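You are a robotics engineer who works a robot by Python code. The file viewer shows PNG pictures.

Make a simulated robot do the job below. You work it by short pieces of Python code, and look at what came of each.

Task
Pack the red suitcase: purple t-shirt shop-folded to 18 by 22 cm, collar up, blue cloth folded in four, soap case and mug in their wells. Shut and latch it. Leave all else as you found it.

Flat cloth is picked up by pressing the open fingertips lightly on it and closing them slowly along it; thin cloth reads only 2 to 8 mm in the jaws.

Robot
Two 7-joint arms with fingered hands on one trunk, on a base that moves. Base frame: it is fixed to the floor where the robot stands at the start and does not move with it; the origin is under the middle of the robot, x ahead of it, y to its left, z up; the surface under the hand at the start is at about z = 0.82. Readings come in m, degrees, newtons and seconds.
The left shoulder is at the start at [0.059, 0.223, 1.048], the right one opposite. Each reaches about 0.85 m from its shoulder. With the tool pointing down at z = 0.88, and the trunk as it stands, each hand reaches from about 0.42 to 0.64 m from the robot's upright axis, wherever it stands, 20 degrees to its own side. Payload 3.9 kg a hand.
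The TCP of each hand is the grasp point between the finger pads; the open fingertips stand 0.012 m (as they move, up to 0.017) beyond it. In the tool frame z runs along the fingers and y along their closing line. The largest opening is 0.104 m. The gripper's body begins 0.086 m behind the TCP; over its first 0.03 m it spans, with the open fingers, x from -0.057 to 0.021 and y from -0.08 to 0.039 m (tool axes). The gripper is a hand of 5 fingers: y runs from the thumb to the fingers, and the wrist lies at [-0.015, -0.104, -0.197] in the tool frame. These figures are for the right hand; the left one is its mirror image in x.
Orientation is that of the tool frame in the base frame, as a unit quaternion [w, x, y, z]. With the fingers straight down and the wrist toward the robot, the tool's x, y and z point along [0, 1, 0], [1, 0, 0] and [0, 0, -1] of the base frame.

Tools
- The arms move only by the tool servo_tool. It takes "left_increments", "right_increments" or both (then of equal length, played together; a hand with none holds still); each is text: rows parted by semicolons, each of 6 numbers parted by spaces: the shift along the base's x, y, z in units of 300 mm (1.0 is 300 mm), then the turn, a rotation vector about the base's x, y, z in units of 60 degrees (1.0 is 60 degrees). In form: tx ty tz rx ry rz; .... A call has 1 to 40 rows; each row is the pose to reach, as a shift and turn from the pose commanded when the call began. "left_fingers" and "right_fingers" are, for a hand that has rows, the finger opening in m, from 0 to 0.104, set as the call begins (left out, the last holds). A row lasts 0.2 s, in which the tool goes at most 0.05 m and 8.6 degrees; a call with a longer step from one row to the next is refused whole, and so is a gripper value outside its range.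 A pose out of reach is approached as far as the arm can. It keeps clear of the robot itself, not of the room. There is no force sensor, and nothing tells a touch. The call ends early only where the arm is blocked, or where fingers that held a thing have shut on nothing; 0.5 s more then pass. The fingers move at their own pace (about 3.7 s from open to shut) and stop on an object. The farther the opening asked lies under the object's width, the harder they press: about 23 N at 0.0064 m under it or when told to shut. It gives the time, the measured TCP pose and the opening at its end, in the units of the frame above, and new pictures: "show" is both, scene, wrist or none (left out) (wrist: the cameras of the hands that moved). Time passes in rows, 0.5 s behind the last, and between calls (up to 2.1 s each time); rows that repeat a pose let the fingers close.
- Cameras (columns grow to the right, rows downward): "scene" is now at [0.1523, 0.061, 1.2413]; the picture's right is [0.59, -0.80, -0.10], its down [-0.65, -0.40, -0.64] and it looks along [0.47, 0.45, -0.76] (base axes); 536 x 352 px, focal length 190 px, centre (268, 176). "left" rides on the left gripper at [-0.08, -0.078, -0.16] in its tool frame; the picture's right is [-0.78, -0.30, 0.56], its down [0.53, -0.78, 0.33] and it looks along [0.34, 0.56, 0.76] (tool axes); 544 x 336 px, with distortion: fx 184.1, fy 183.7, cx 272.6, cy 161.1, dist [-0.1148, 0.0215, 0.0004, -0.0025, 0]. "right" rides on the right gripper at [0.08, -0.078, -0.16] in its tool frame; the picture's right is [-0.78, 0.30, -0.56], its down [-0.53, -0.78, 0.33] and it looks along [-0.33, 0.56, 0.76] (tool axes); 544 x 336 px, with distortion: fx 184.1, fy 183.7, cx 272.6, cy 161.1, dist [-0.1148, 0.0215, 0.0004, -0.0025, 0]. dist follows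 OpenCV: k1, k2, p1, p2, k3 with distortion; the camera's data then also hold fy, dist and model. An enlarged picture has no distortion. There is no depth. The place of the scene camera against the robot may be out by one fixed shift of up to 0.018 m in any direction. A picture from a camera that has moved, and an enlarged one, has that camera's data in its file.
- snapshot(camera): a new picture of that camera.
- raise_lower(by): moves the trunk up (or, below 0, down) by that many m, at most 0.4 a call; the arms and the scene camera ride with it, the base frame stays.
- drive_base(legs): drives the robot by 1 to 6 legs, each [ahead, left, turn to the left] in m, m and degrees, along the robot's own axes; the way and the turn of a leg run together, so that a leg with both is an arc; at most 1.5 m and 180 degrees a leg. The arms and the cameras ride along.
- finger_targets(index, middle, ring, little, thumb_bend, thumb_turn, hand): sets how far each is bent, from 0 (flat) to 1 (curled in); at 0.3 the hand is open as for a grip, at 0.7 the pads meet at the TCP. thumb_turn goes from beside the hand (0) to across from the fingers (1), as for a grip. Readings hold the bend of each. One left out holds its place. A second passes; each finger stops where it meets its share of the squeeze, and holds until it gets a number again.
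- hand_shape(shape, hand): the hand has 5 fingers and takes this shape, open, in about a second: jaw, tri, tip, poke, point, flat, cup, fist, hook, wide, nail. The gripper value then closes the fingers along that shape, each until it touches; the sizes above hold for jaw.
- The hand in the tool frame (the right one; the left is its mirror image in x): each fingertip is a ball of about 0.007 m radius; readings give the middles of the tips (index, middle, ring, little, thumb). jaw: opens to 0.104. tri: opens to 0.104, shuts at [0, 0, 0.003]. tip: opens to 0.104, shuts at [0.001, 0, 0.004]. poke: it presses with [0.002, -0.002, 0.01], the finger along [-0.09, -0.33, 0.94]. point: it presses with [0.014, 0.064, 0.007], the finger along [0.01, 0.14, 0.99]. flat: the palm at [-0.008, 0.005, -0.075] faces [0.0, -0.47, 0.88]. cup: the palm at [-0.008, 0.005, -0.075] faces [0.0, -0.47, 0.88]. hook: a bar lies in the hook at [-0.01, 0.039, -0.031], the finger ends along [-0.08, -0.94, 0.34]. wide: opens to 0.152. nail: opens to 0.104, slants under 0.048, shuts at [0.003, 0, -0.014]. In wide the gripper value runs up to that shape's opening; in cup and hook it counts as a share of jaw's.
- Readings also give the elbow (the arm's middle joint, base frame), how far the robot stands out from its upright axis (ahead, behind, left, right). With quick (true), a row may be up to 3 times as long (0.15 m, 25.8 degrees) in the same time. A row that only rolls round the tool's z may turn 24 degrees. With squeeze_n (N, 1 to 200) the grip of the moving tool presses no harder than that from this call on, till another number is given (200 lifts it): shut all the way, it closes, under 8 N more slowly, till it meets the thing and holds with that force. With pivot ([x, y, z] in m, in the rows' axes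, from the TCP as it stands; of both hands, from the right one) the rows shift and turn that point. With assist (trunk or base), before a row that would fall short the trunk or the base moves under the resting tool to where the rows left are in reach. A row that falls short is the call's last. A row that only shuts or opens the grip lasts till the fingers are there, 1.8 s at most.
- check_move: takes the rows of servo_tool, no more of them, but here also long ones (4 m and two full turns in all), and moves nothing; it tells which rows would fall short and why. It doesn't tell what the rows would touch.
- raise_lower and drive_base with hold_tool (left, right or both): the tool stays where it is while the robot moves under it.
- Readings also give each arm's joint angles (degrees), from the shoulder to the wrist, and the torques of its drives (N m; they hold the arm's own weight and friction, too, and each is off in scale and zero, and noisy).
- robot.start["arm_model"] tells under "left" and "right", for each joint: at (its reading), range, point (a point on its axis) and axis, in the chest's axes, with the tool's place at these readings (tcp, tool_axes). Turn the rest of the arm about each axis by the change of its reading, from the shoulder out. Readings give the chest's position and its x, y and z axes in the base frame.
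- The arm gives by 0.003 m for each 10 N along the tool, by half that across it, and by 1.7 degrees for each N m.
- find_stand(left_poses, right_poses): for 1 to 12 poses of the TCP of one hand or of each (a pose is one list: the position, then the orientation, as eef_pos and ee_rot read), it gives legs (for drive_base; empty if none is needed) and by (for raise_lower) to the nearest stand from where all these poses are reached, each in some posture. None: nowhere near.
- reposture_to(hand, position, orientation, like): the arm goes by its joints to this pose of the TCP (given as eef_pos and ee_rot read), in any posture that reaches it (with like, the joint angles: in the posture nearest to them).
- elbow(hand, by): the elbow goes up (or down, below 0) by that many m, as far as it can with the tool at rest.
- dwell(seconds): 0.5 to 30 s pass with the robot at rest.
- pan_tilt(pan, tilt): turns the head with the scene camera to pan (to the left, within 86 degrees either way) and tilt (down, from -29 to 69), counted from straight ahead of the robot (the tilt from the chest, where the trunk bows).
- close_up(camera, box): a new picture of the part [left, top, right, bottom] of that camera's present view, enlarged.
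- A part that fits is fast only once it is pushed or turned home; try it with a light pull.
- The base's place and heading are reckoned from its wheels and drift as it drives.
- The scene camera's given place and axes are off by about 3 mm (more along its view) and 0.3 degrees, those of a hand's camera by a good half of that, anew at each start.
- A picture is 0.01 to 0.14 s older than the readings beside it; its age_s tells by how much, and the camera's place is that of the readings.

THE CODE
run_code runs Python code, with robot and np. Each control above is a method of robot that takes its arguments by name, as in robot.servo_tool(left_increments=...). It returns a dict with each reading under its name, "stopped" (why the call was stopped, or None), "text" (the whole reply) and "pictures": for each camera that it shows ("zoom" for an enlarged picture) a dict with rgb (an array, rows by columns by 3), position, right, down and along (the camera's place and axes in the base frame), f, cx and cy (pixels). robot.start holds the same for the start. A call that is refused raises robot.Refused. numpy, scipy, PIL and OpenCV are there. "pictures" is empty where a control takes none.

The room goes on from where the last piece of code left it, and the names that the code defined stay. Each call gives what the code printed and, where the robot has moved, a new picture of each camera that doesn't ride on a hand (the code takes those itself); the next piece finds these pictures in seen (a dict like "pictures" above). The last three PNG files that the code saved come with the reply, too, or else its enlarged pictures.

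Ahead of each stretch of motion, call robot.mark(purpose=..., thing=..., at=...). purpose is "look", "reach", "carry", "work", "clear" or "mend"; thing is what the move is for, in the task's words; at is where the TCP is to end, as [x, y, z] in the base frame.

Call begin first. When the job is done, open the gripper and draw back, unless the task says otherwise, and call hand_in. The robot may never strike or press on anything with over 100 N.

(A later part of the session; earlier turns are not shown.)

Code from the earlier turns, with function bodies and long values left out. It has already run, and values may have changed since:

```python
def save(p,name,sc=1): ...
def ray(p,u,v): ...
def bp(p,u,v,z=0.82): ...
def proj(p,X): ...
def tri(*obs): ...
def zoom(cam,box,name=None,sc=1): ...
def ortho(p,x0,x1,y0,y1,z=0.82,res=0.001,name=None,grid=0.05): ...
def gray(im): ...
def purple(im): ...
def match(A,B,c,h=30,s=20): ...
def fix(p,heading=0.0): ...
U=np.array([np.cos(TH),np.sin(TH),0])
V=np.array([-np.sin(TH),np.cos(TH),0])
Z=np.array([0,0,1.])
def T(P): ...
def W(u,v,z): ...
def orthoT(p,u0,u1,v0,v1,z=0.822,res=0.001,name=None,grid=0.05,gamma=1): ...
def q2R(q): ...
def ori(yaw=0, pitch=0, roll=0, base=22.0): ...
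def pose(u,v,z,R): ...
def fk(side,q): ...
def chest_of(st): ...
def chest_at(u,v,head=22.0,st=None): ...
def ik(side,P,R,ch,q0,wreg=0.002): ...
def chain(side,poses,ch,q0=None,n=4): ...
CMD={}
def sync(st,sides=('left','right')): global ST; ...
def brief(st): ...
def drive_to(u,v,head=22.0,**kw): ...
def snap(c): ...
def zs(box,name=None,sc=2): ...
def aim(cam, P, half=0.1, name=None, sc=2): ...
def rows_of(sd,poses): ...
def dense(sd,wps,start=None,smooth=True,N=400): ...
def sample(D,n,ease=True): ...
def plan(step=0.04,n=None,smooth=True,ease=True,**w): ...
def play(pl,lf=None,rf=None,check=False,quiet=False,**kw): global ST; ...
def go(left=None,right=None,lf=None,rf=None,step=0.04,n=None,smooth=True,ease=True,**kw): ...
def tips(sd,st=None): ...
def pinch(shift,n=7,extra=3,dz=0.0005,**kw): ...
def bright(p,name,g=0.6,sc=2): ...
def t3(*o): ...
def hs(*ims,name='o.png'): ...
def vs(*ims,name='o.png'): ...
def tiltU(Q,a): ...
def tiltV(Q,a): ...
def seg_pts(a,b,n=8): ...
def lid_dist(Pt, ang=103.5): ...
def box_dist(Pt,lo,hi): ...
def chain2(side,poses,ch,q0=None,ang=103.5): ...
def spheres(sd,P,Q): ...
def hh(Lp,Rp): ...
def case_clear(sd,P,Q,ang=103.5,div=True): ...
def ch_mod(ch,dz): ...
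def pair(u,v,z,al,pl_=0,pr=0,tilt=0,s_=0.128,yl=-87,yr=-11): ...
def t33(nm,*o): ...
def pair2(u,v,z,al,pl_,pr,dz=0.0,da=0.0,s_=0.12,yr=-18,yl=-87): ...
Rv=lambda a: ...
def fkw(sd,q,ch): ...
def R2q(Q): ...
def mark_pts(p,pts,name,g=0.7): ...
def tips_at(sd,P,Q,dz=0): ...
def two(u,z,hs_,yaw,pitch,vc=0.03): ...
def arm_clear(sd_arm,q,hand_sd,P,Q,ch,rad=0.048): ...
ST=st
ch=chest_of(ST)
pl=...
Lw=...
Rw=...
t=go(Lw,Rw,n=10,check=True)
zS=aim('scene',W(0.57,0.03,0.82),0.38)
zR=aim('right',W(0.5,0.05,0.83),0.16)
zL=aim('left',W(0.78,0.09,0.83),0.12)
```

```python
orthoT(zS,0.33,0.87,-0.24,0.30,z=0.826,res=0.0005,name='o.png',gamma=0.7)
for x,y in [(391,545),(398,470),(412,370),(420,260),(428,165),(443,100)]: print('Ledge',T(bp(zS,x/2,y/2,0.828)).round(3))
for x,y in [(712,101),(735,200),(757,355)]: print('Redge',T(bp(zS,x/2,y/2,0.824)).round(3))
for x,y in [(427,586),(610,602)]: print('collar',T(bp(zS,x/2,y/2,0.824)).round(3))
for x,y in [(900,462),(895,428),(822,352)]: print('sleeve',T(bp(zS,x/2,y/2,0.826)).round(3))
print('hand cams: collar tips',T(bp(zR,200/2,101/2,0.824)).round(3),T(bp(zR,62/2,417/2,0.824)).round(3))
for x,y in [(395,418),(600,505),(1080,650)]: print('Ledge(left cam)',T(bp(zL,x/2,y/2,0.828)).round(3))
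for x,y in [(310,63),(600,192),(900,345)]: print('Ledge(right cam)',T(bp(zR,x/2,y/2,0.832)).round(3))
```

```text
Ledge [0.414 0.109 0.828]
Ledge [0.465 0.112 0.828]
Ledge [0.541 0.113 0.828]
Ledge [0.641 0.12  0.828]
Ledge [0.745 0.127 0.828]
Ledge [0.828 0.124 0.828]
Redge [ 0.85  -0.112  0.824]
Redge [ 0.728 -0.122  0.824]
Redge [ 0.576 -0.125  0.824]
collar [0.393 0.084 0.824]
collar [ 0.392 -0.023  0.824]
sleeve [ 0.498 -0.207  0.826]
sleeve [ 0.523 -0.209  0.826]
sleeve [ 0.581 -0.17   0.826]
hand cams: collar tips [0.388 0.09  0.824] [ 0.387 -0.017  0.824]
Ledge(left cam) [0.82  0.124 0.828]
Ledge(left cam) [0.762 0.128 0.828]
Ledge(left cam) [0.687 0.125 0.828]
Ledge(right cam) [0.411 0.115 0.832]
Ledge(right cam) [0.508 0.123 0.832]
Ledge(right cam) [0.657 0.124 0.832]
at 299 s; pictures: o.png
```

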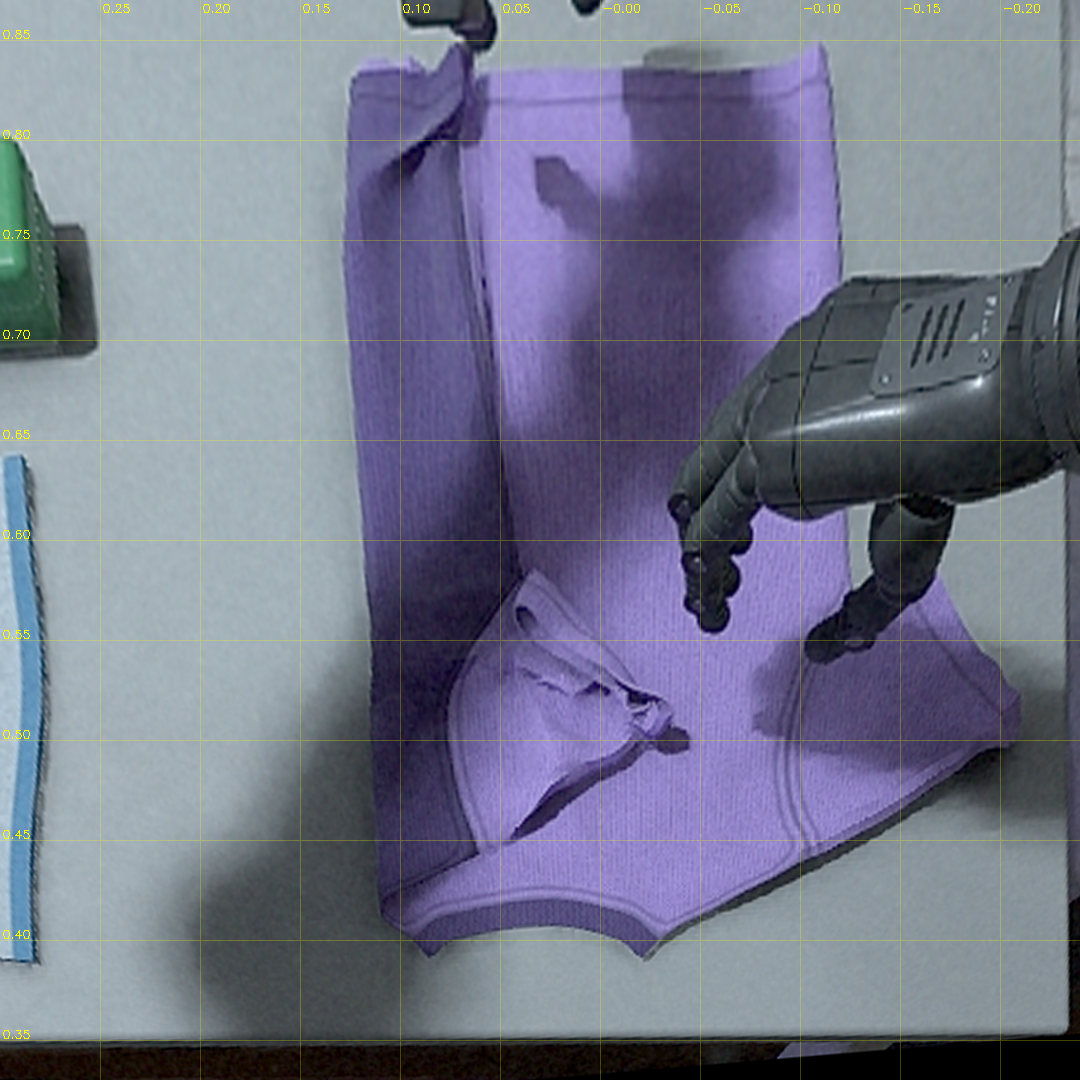

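```python
QR=tiltV(ori(yaw=70,pitch=0),-17);PR=W(0.812,-0.096,0.832)
QL=ori(yaw=-70,pitch=0);PL=W(0.512,-0.166,0.832)
Lw=[(W(0.68,0.10,0.92),ori(yaw=-66,pitch=0)),(W(0.53,0.06,0.92),ori(yaw=-68,pitch=0))]
Rw=[(W(0.64,-0.15,0.92),ori(yaw=70,pitch=0)),(PR+0.035*Z-0.005*V,QR)]
pl=plan(step=0.035,left=Lw,right=Rw)
print([hh(a,b)[0] for a,b in zip(pl['left'],pl['right'])])
chain2('right',Rw+[(PR,QR),(W(0.812,-0.04,0.842),tiltV(ori(yaw=68,pitch=-24),-27))],chest_of(ST))
t=play(pl,check=True)
robot.mark(purpose='reach',thing='purple t-shirt hem',at=list(map(float,PR)))
if 'every row' in t:
    st=play(pl,rf=0.031)
    zR=aim('right',PR,0.08);mark_pts(zR,tips_at('right',PR,QR),'r.png')
    zS=aim('scene',PR,0.1);mark_pts(zS,tips_at('right',PR,QR),'s.png')
```

```text
[np.float64(0.124), np.float64(0.145), np.float64(0.156), np.float64(0.154), np.float64(0.164), np.float64(0.174), np.float64(0.177), np.float64(0.18), np.float64(0.19), np.float64(0.178), np.float64(0.17)]
right [ 0.64 -0.15  0.92] q [ 73.  43. -63.  83.  95. -70. -37.] err 0.000 0.0 elbow [ 0.36 -0.41  1.07] lid 1.13 case 0.86 table 0.25
right [ 0.812 -0.101  0.867] q [ 77.  14. -62.  32.  94. -55. -73.] err 0.000 0.0 elbow [ 0.44 -0.26  1.07] lid 1.08 case 0.80 table 0.23
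right [ 0.812 -0.096  0.832] q [ 75.  11. -61.  25.  95. -53. -78.] err 0.000 0.0 elbow [ 0.44 -0.24  1.05] lid 1.07 case 0.79 table 0.19
right [ 0.812 -0.04   0.842] q [ 81.   2. -78.  31.  69. -51. -40.] err 0.000 0.0 elbow [ 0.45 -0.19  1.08] lid 0.94 case 0.65 table 0.22
every row is in reach
t 302.2 stopped None base [0.0766, 0.0607, 21.9] T [0.0938 0.0276] chest [0.0865 0.031  1.1485]
  left [0.5301 0.0609 0.919 ] err [ 0.0958  0.8538 -1.    ] ang 0.3 w 0.0352 elbow [0.39 0.44 1.14] q [92.2, 38.8, -93.7, 111.0, 83.7, -49.6, 5.9]
  right [ 0.8126 -0.1002  0.8653] err [ 0.6317  0.7856 -1.7   ] ang 0.1 w 0.0323 elbow [ 0.43 -0.26  1.06] q [76.9, 14.7, -60.9, 32.4, 93.7, -55.6, -72.6]
at 302 s; pictures: scene, r.png, s.png
```

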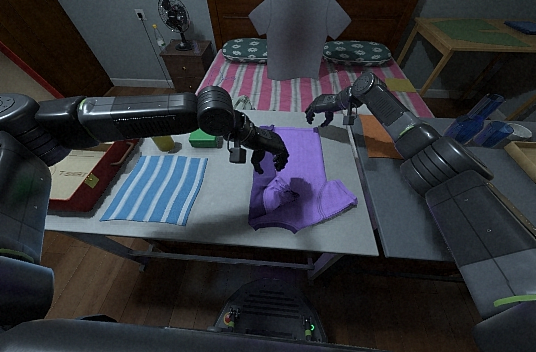

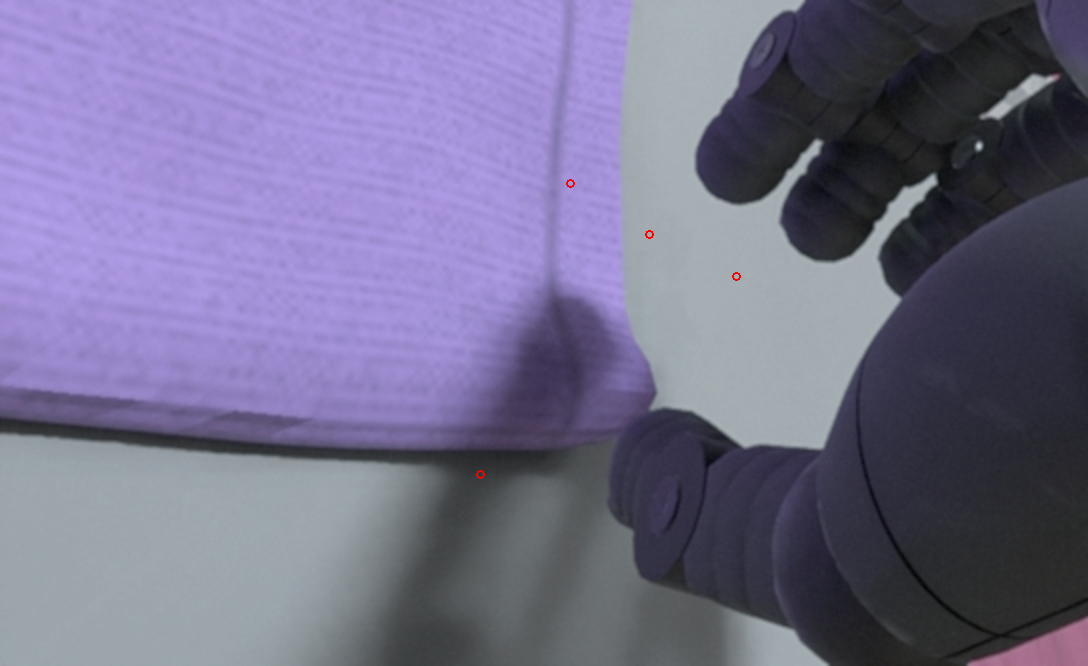

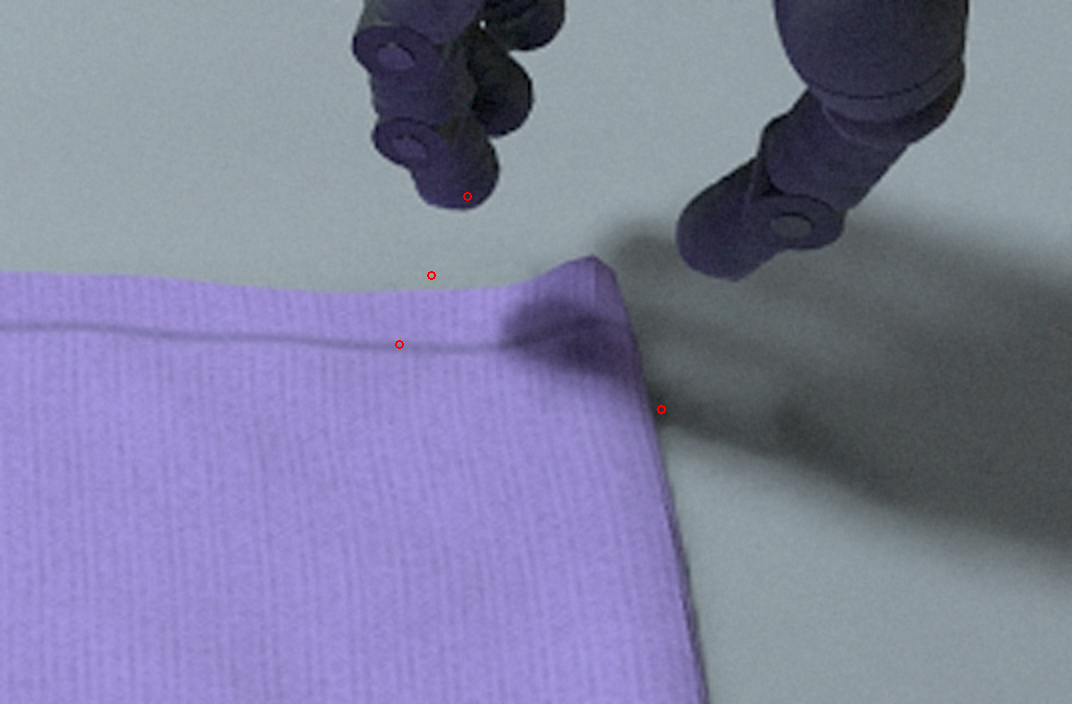

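```python
QR=tiltV(ori(yaw=72,pitch=-3),-17);PR=W(0.810,-0.097,0.8325)
ch=chest_of(ST);qR=chain2('right',[(PR,QR)],ch)
print([arm_clear('right',qR,'left',W(0.512,v,z),QL,ch) for v,z in ((-0.166,0.832),(-0.155,0.865),(-0.13,0.88),(-0.07,0.905))])
Lw=[(W(0.518,-0.07,0.895),QL),(PL+0.03*Z+0.012*V,QL)]
chain2('left',Lw+[(PL,QL)],ch)
t=go(Lw,[(PR,QR)],step=0.03,check=True)
```

```text
right [ 0.81  -0.097  0.832] q [ 77.  10. -62.  24.  93. -55. -77.] err 0.000 0.0 elbow [ 0.44 -0.23  1.06] lid 1.07 case 0.78 table 0.20
[(np.float64(0.053), 10), (np.float64(0.037), 8), (np.float64(0.042), 4), (np.float64(0.074), 4)]
left [ 0.518 -0.07   0.895] q [ 89.  17. -95. 100.  74. -49.  18.] err 0.000 0.0 elbow [0.44 0.33 1.12] lid 0.58 case 0.33 table 0.27
left [ 0.512 -0.154  0.862] q [ 86.   3. -96.  88.  69. -48.  22.] err 0.000 0.0 elbow [0.45 0.25 1.1 ] lid 0.65 case 0.39 table 0.24
left [ 0.512 -0.166  0.832] q [ 83.   0. -98.  84.  67. -45.  21.] err 0.000 0.0 elbow [0.45 0.23 1.08] lid 0.66 case 0.39 table 0.21
every row is in reach
at 302 s; pictures: scene
```

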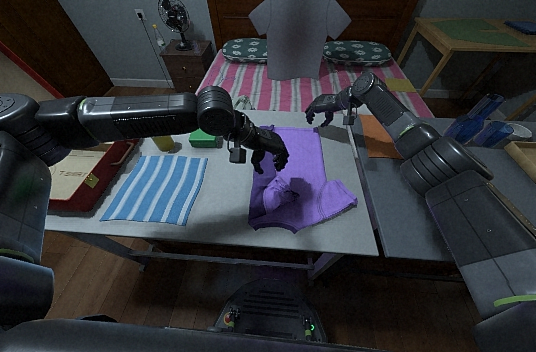

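```python
st=go(Lw,[(PR,QR)],step=0.03)
zL=aim('left',PL,0.09);mark_pts(zL,tips_at('left',PL,QL),'l.png',0.6)
zR=aim('right',PR,0.08);bright(zR,'r.png',0.7)
```

```text
t 304.4 stopped None base [0.0766, 0.0607, 21.9] T [0.0938 0.0276] chest [0.0861 0.03   1.1483]
  left [ 0.5115 -0.1541  0.8607] err [-0.4948 -0.1369 -1.3   ] ang 0.2 w 0.0352 elbow [0.45 0.25 1.1 ] q [86.5, 2.3, -97.5, 87.7, 69.9, -47.0, 22.6]
  right [ 0.8104 -0.0974  0.8331] err [ 0.4317 -0.3842  0.6   ] ang 0.1 w 0.0326 elbow [ 0.44 -0.24  1.06] q [76.5, 10.4, -61.6, 25.1, 92.5, -55.2, -76.8]
at 304 s; pictures: scene, l.png, r.png
```

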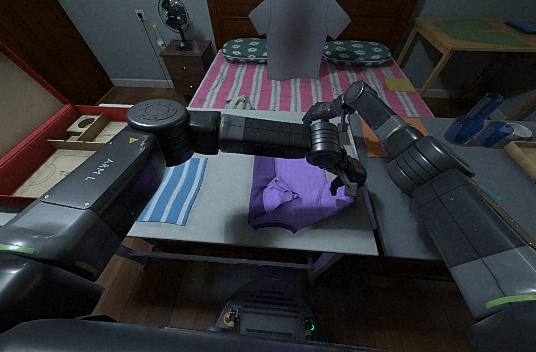

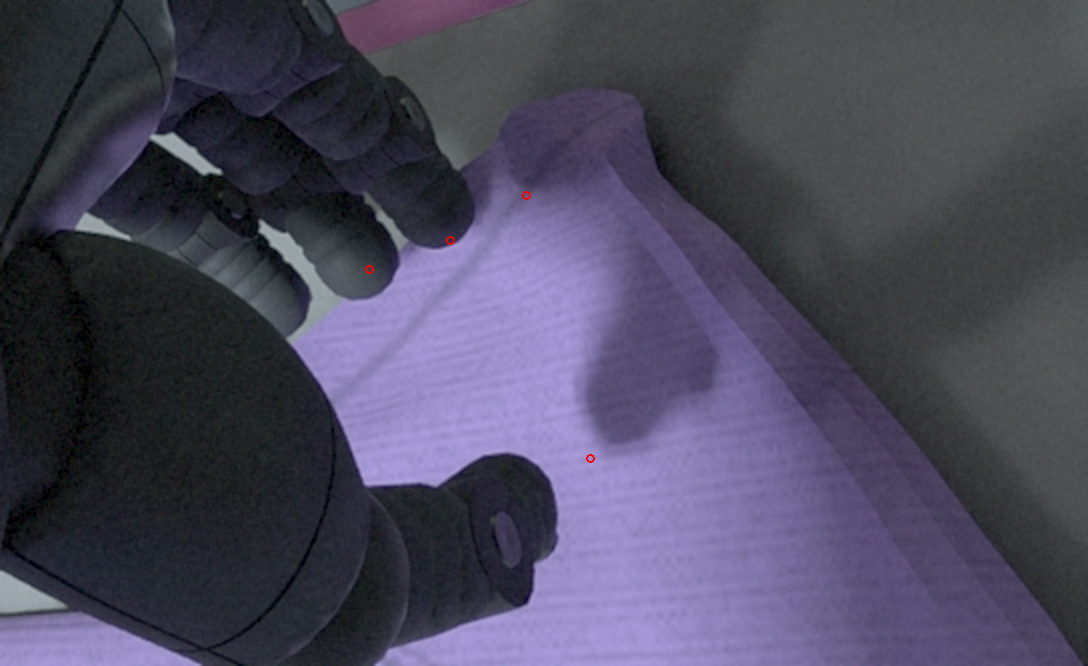

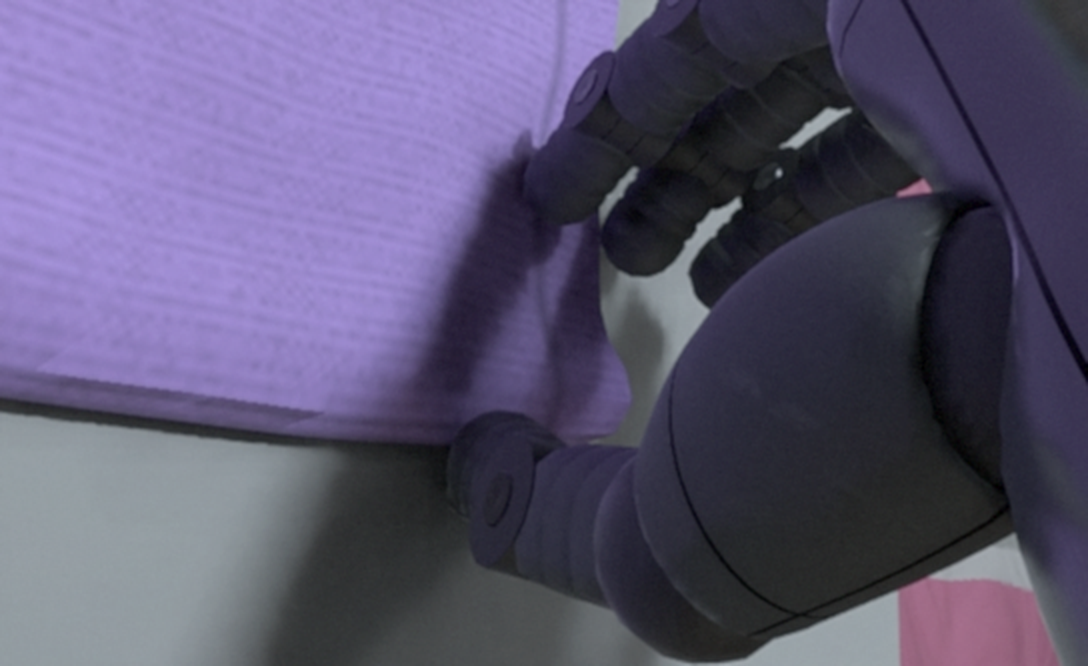

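```python
PL=W(0.509,-0.172,0.8320)
st=go([(PL,QL)],[(PR-0.001*Z,QR)],step=0.012,quiet=True)
yL=QL.apply([0,1,0]);yR=QR.apply([0,1,0]);yR[2]=0
st=pinch({'left':-0.013*yL,'right':0.012*yR},n=7,extra=3)
robot.mark(purpose='work',thing='purple t-shirt',at=list(map(float,W(0.505,0.0,0.845))))
st=go([(W(0.504,-0.135,0.872),ori(yaw=-72,pitch=6))],[(W(0.815,-0.076,0.850),tiltV(ori(yaw=70,pitch=-8),-21))],n=4)
zL=aim('left',CMD['left'][0]-0.02*Z,0.14);bright(zL,'l.png',0.6)
zR=aim('right',CMD['right'][0],0.12);bright(zR,'r.png',0.7)
```

```text
t 307.9 stopped None base [0.0766, 0.0607, 22.0] T [0.0938 0.0276] chest [0.0861 0.0303 1.1483]
  left [ 0.5049 -0.1608  0.8337] err [ 0.3919 -0.9781  1.2   ] ang 0.1 w 0.0 elbow [0.45 0.24 1.09] q [83.4, 0.9, -98.9, 86.3, 66.0, -45.7, 24.0]
  right [ 0.8148 -0.0852  0.8332] err [1.0756 0.3667 1.2   ] ang 0.1 w 0.0 elbow [ 0.44 -0.21  1.07] q [77.7, 6.8, -60.8, 19.3, 92.9, -55.0, -79.5]
t 309.2 stopped None base [0.0766, 0.0607, 21.9] T [0.0938 0.0276] chest [0.0865 0.0303 1.1486]
  left [ 0.5043 -0.1351  0.8708] err [ 0.3291 -0.0595 -1.2   ] ang 0.2 w 0.0 elbow [0.45 0.29 1.1 ] q [85.4, 9.2, -96.9, 96.1, 64.7, -42.3, 24.2]
  right [ 0.8151 -0.0761  0.8482] err [ 0.1479 -0.1012 -1.8   ] ang 0.3 w 0.0 elbow [ 0.44 -0.24  1.06] q [77.1, 11.4, -66.6, 34.3, 84.7, -51.2, -62.7]
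at 310 s; pictures: scene, l.png, r.png
```

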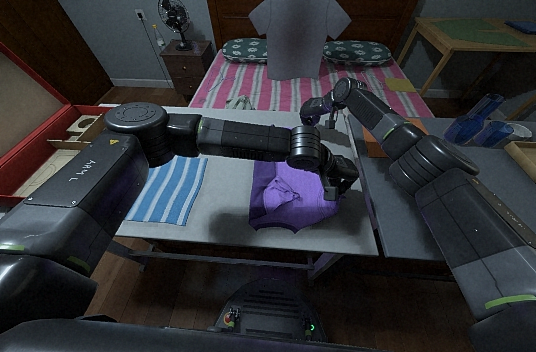

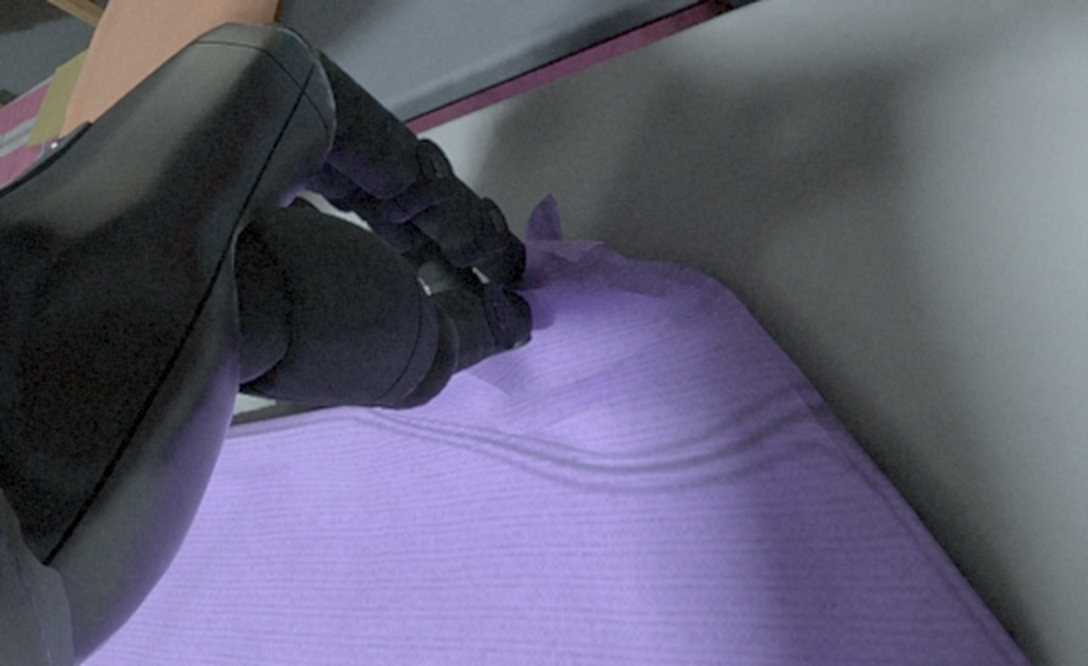

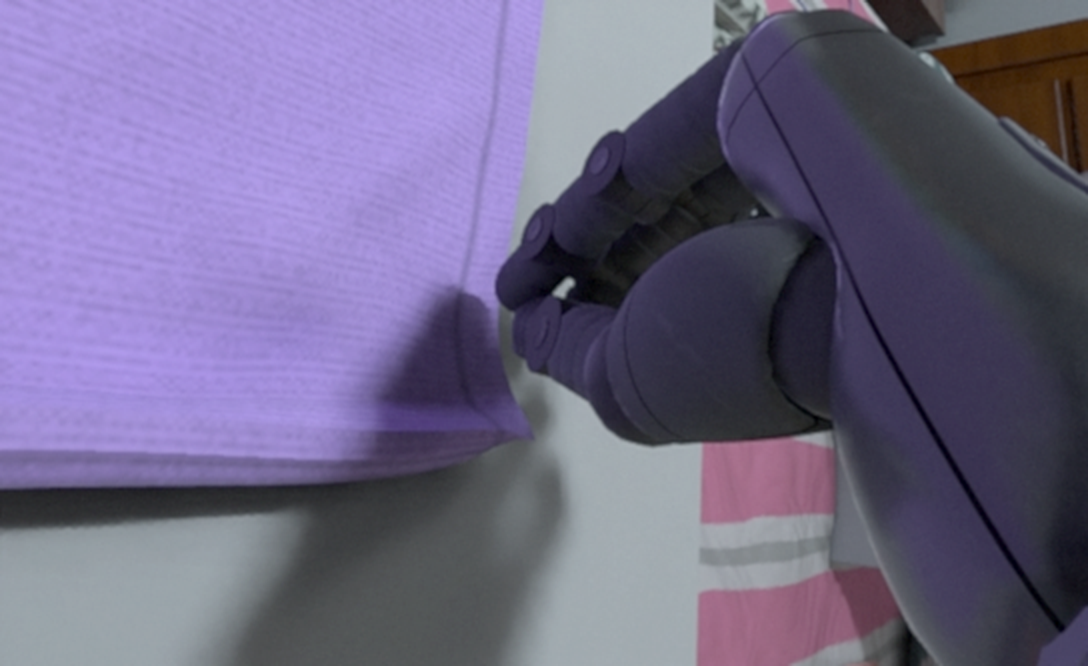

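```python
zR=aim('right',W(0.80,-0.10,0.83),0.07);bright(zR,'r.png',0.7)
zS=aim('scene',W(0.80,-0.10,0.83),0.08);bright(zS,'s.png',0.7)
try:
    zL=aim('left',W(0.80,-0.10,0.83),0.1);bright(zL,'l.png',0.7)
except Exception as e: print(e)
```

```text
at 310 s; pictures: r.png, s.png, l.png
```

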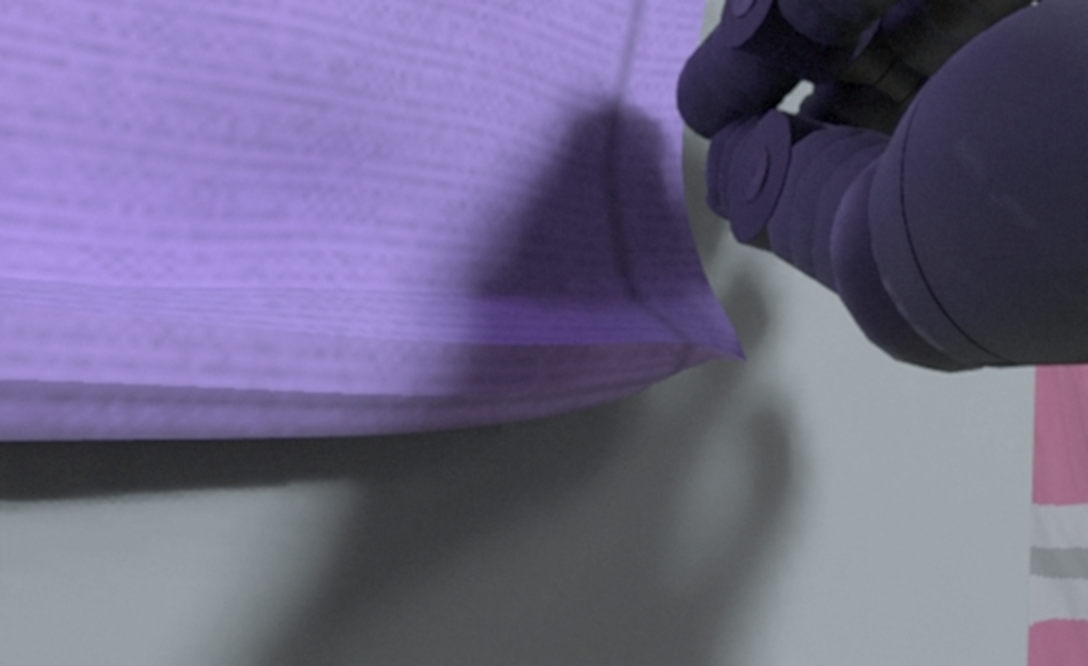

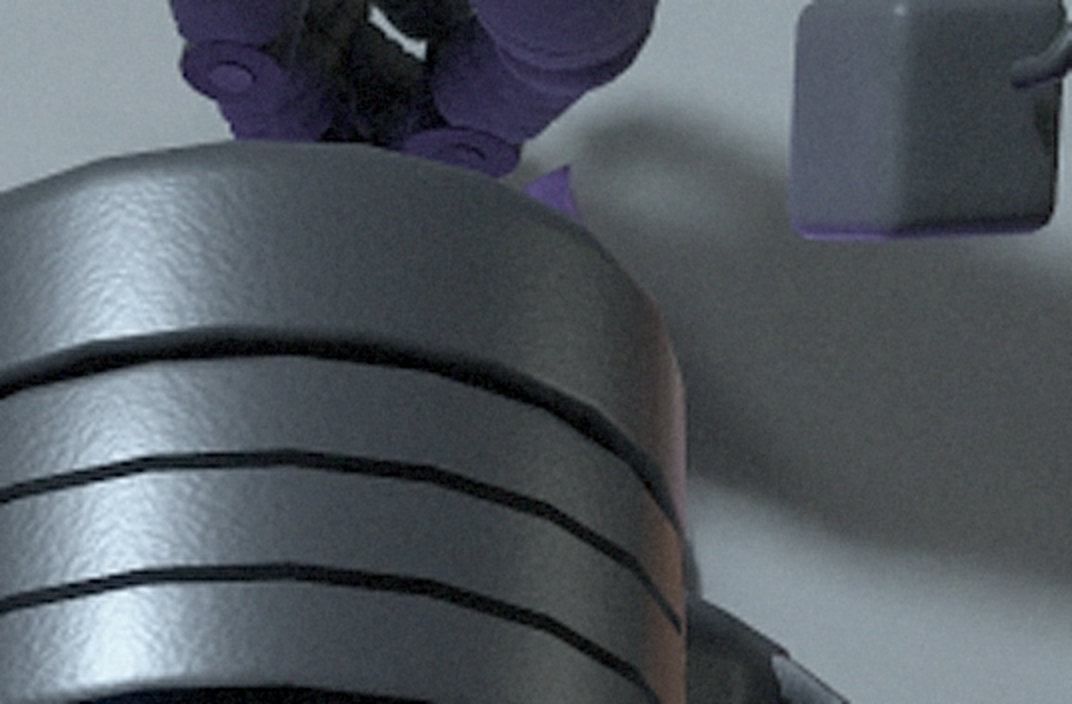

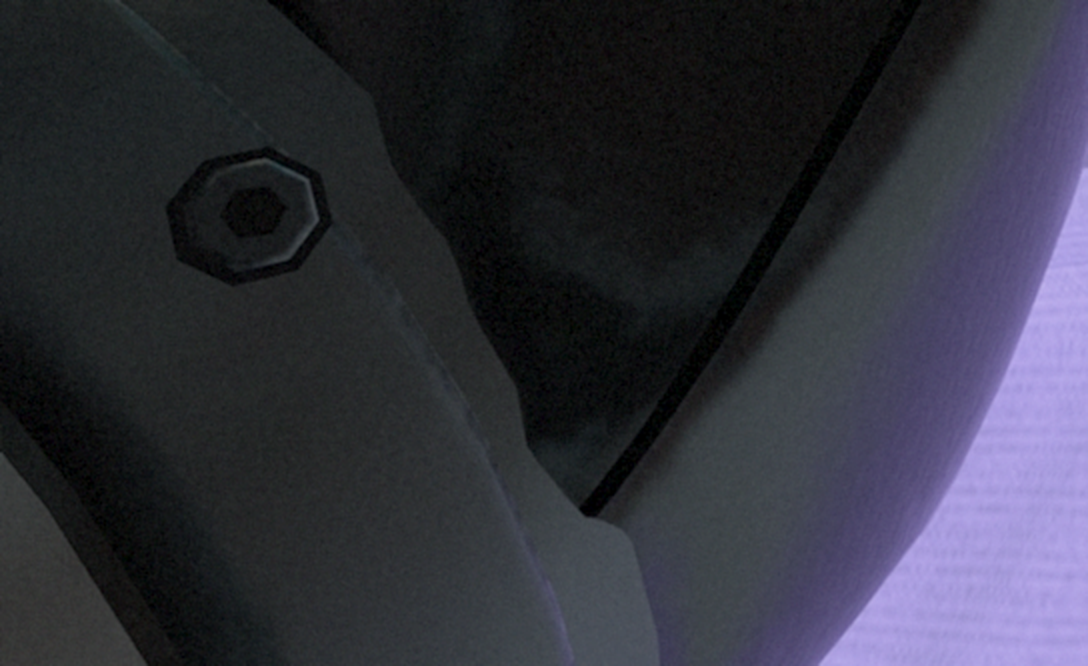

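```python
X=t3((zR,744,358),(zS,569,166))
for x,y in [(600,403),(400,432),(0,441)]: print([T(bp(zR,x/2,y/2,z)).round(3) for z in (0.824,0.83,0.836)])
robot.mark(purpose='mend',thing='purple t-shirt hem',at=list(map(float,W(0.80,-0.10,0.835))))
QR=tiltV(ori(yaw=76,pitch=2),-16)
st=go([(W(0.504,-0.075,0.898),ori(yaw=-74,pitch=12))],[(W(0.81,-0.085,0.868),CMD['right'][1]),(W(0.800,-0.103,0.866),QR)],rf=0.04,n=7)
zR=aim('right',W(0.79,-0.10,0.83),0.09);bright(zR,'r.png',0.7)
zS=aim('scene',W(0.72,-0.08,0.83),0.2);bright(zS,'s.png',0.7)
```

```text
[ 0.8184 -0.1031  0.8488] [0.0011 0.0011]
[array([ 0.816, -0.111,  0.824]), array([ 0.81 , -0.111,  0.83 ]), array([ 0.804, -0.11 ,  0.836])]
[array([ 0.782, -0.115,  0.824]), array([ 0.778, -0.114,  0.83 ]), array([ 0.773, -0.114,  0.836])]
[array([ 0.735, -0.116,  0.824]), array([ 0.732, -0.115,  0.83 ]), array([ 0.73 , -0.115,  0.836])]
t 312.0 stopped None base [0.0766, 0.0607, 21.9] T [0.0938 0.0276] chest [0.0866 0.0305 1.1487]
  left [ 0.5041 -0.0748  0.8965] err [ 0.0924  0.2184 -1.5   ] ang 0.3 w 0.0 elbow [0.43 0.36 1.1 ] q [85.4, 23.2, -94.9, 107.1, 67.1, -36.9, 18.0]
  right [ 0.8001 -0.1027  0.8645] err [ 0.0886  0.3036 -1.5   ] ang 0.3 w 0.0394 elbow [ 0.43 -0.26  1.06] q [76.5, 14.9, -58.1, 31.3, 95.4, -60.8, -79.8]
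at 313 s; pictures: scene, r.png, s.png
```

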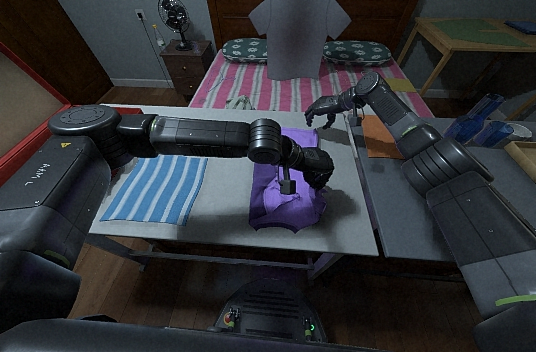

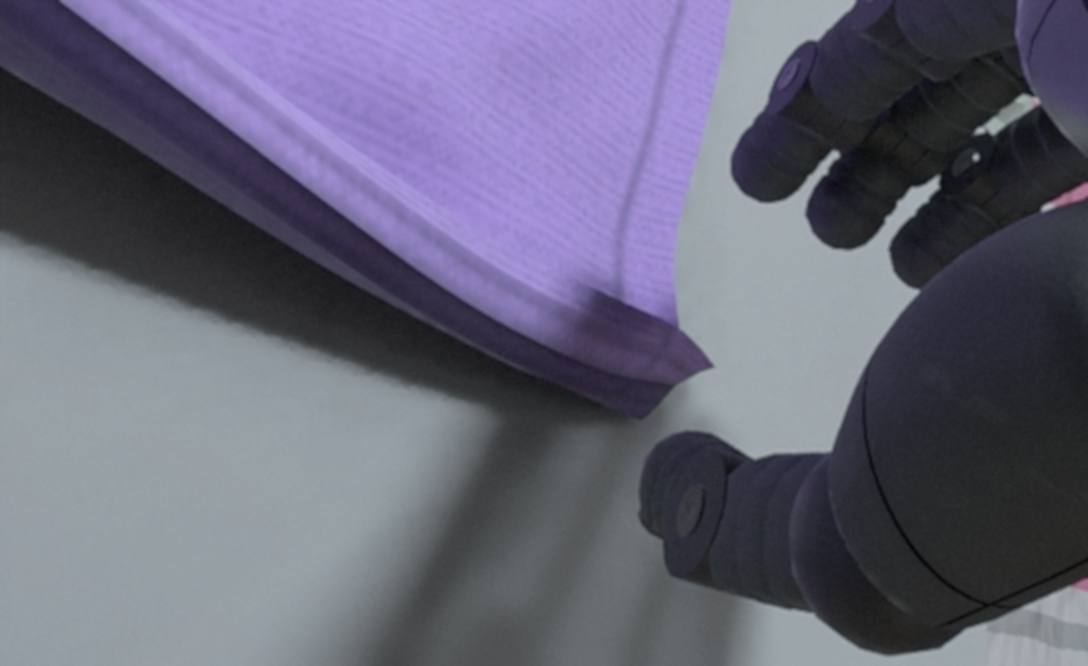

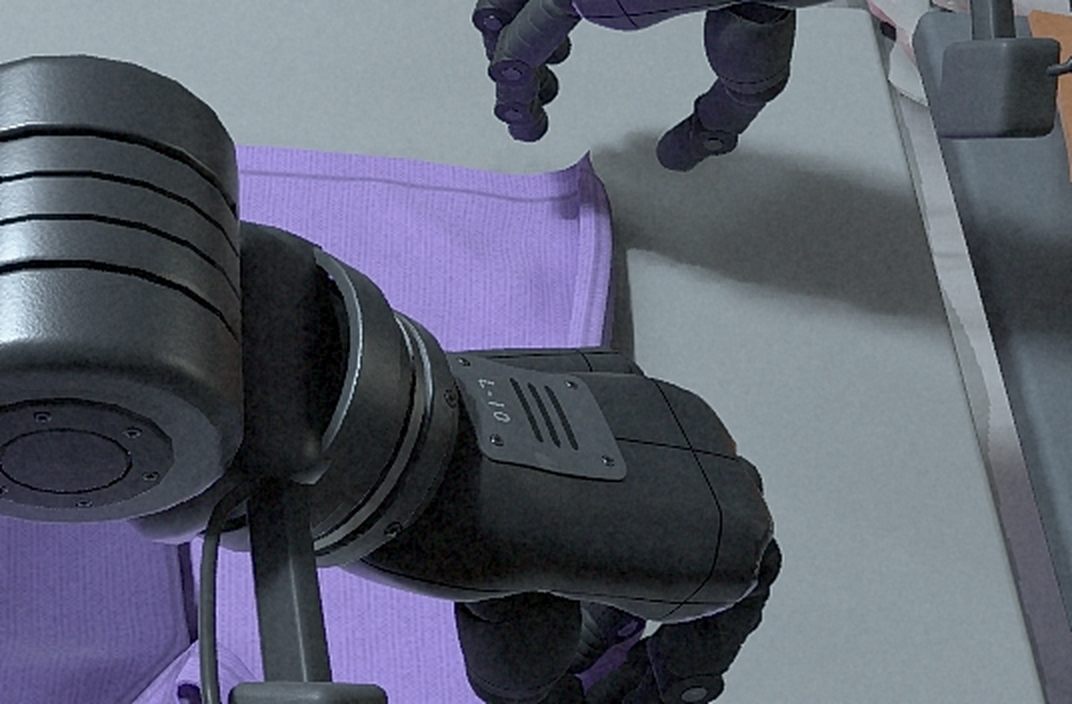

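```python
X=t3((zR,713,366),(zS,589,151))
for x,y in [(640,418),(500,360),(300,250),(679,328),(560,290)]: print((x,y),[T(bp(zR,x/2,y/2,z)).round(3) for z in (0.823,0.835,0.845)])
QR=tiltV(ori(yaw=85,pitch=0),-15)
PR=W(0.795,-0.093,0.8335)
chain2('right',[(PR,QR)],chest_of(ST))
mark_pts(zR,tips_at('right',PR,QR),'r.png');mark_pts(zS,tips_at('right',PR,QR),'s.png')
```

```text
[ 0.8179 -0.1019  0.8421] [0.0011 0.0011]
(640, 418) [array([ 0.818, -0.109,  0.823]), array([ 0.807, -0.113,  0.835]), array([ 0.798, -0.117,  0.845])]
(500, 360) [array([ 0.785, -0.108,  0.823]), array([ 0.776, -0.112,  0.835]), array([ 0.769, -0.115,  0.845])]
(300, 250) [array([ 0.745, -0.102,  0.823]), array([ 0.739, -0.107,  0.835]), array([ 0.734, -0.11 ,  0.845])]
(679, 328) [array([ 0.825, -0.09 ,  0.823]), array([ 0.814, -0.095,  0.835]), array([ 0.804, -0.1  ,  0.845])]
(560, 290) [array([ 0.795, -0.092,  0.823]), array([ 0.785, -0.097,  0.835]), array([ 0.777, -0.102,  0.845])]
right [ 0.795 -0.093  0.834] q [ 81.   3. -57.   7.  97. -66. -99.] err 0.002 0.7 elbow [ 0.45 -0.2   1.08] lid 1.07 case 0.79 table 0.21
at 313 s; pictures: r.png, s.png
```

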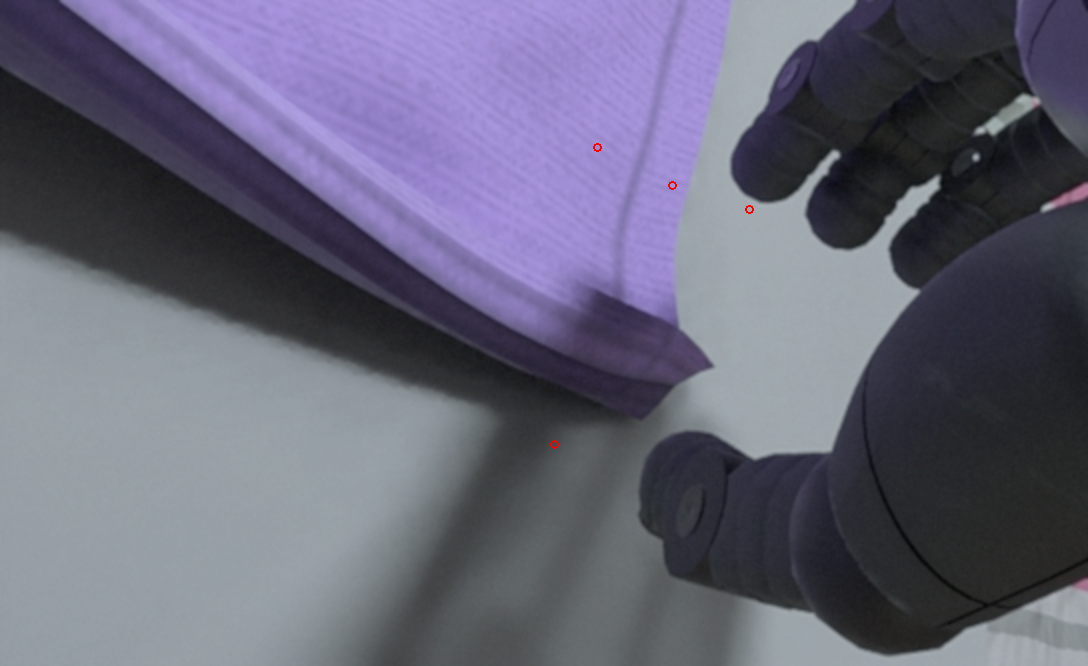

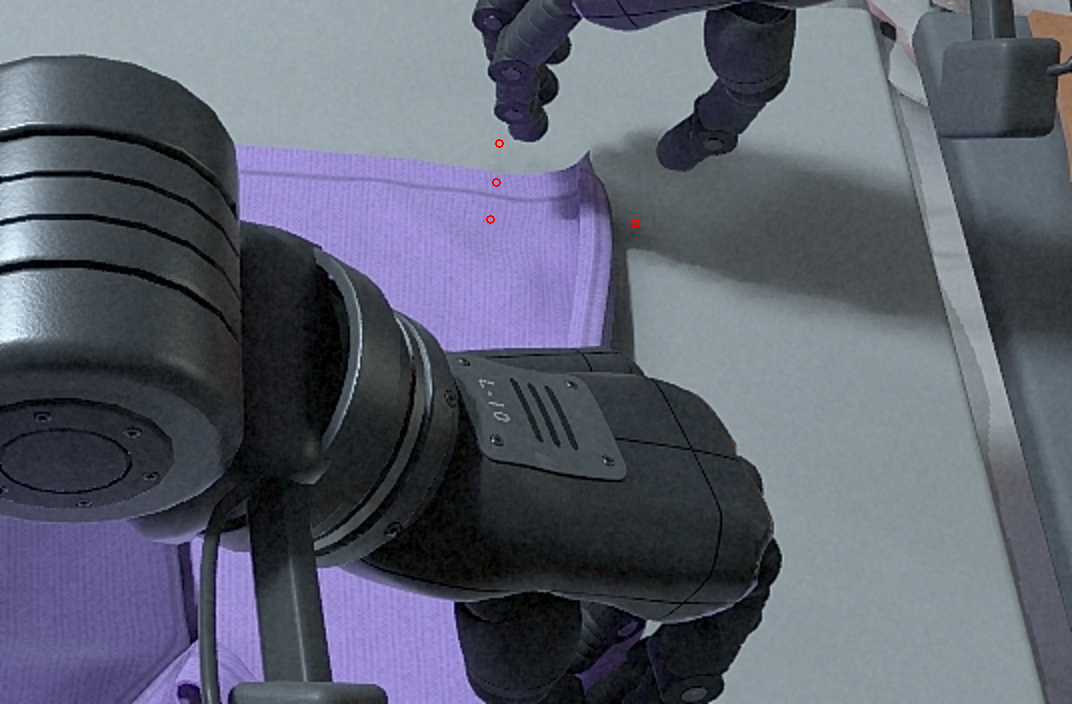

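```python
QR=tiltV(ori(yaw=80,pitch=0),-16);PR=W(0.792,-0.095,0.8340)
st=go(None,[(PR,QR)],step=0.012,quiet=True)
st=pinch({'right':0.006*V},n=7,extra=4,dz=0)
robot.mark(purpose='work',thing='purple t-shirt',at=list(map(float,W(0.797,-0.04,0.842))))
st=go([(W(0.504,-0.06,0.897),ori(yaw=-74,pitch=13))],[(W(0.795,-0.074,0.853),tiltV(ori(yaw=76,pitch=-8),-20))],n=3)
zR=aim('right',CMD['right'][0],0.12);bright(zR,'r.png',0.7)
```

```text
t 320.2 stopped None base [0.0766, 0.0607, 21.9] T [0.0938 0.0276] chest [0.0861 0.0305 1.1487]
  left [ 0.5039 -0.0748  0.8965] err [-0.1305  0.2006 -1.5   ] ang 0.3 w 0.0 elbow [0.43 0.36 1.1 ] q [85.4, 23.2, -94.9, 107.0, 67.1, -36.9, 17.9]
  right [ 0.7921 -0.089   0.8343] err [ 0.1325 -0.0202  0.3   ] ang 0.2 w 0.0 elbow [ 0.44 -0.24  1.06] q [75.3, 11.6, -58.8, 27.8, 93.6, -60.8, -83.9]
t 321.4 stopped None base [0.0766, 0.0607, 21.9] T [0.0938 0.0276] chest [0.0867 0.0307 1.148 ]
  left [ 0.5041 -0.0597  0.8957] err [ 0.1446  0.2967 -1.3   ] ang 0.3 w 0.0 elbow [0.42 0.38 1.1 ] q [85.0, 26.3, -95.0, 109.1, 67.1, -35.6, 16.7]
  right [ 0.7952 -0.0742  0.8515] err [ 0.2107 -0.1937 -1.5   ] ang 0.2 w 0.0 elbow [ 0.44 -0.26  1.06] q [77.6, 14.8, -70.1, 41.5, 87.0, -54.2, -63.3]
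at 322 s; pictures: scene, r.png
```

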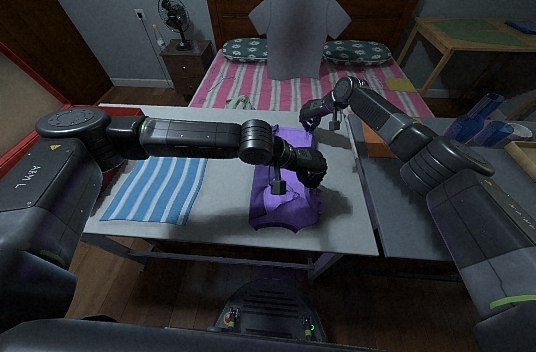

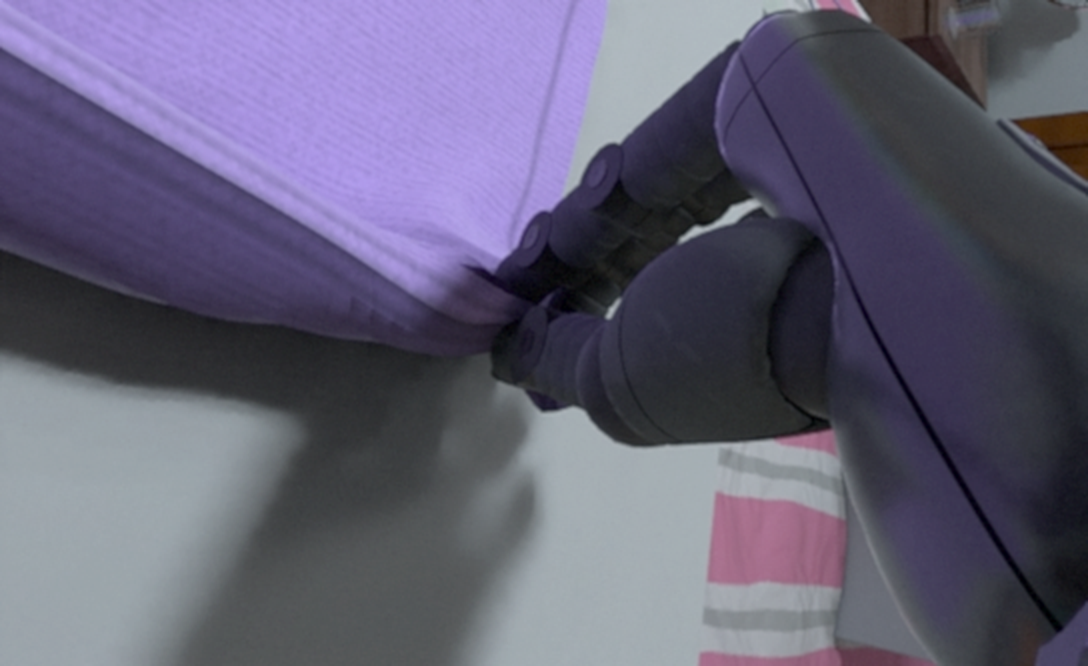

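```python
Rw=[(W(0.799,-0.05,0.858),tiltV(ori(yaw=72,pitch=-17),-23)),(W(0.802,-0.028,0.846),tiltV(ori(yaw=70,pitch=-24),-25))]
Lw=[(W(0.504,-0.025,0.885),ori(yaw=-75,pitch=16)),(W(0.504,0.002,0.853),ori(yaw=-75,pitch=18))]
t=go(Lw,Rw,n=7,check=True)
if 'every row' in t: st=go(Lw,Rw,n=7)
zS=aim('scene',W(0.57,0.03,0.82),0.38);bright(zS,'s.png',0.7)
orthoT(zS,0.33,0.87,-0.24,0.30,z=0.828,res=0.0005,name='o.png',gamma=0.7)
zR=aim('right',CMD['right'][0]-0.04*U,0.16);bright(zR,'r.png',0.7)
```

```text
every row is in reach
t 325.1 stopped None base [0.0766, 0.0607, 21.9] T [0.0938 0.0276] chest [0.0863 0.0317 1.1487]
  left [0.5044 0.0023 0.8515] err [ 0.3967  0.3185 -1.5   ] ang 0.4 w 0.0 elbow [0.39 0.44 1.08] q [79.6, 38.1, -99.3, 111.3, 70.6, -23.2, 2.9]
  right [ 0.8027 -0.0277  0.8448] err [ 0.6697  0.2974 -1.2   ] ang 0.3 w 0.0 elbow [ 0.44 -0.19  1.08] q [81.5, 2.3, -80.2, 33.6, 71.0, -53.4, -40.4]
at 325 s; pictures: scene, s.png, o.png, r.png
```

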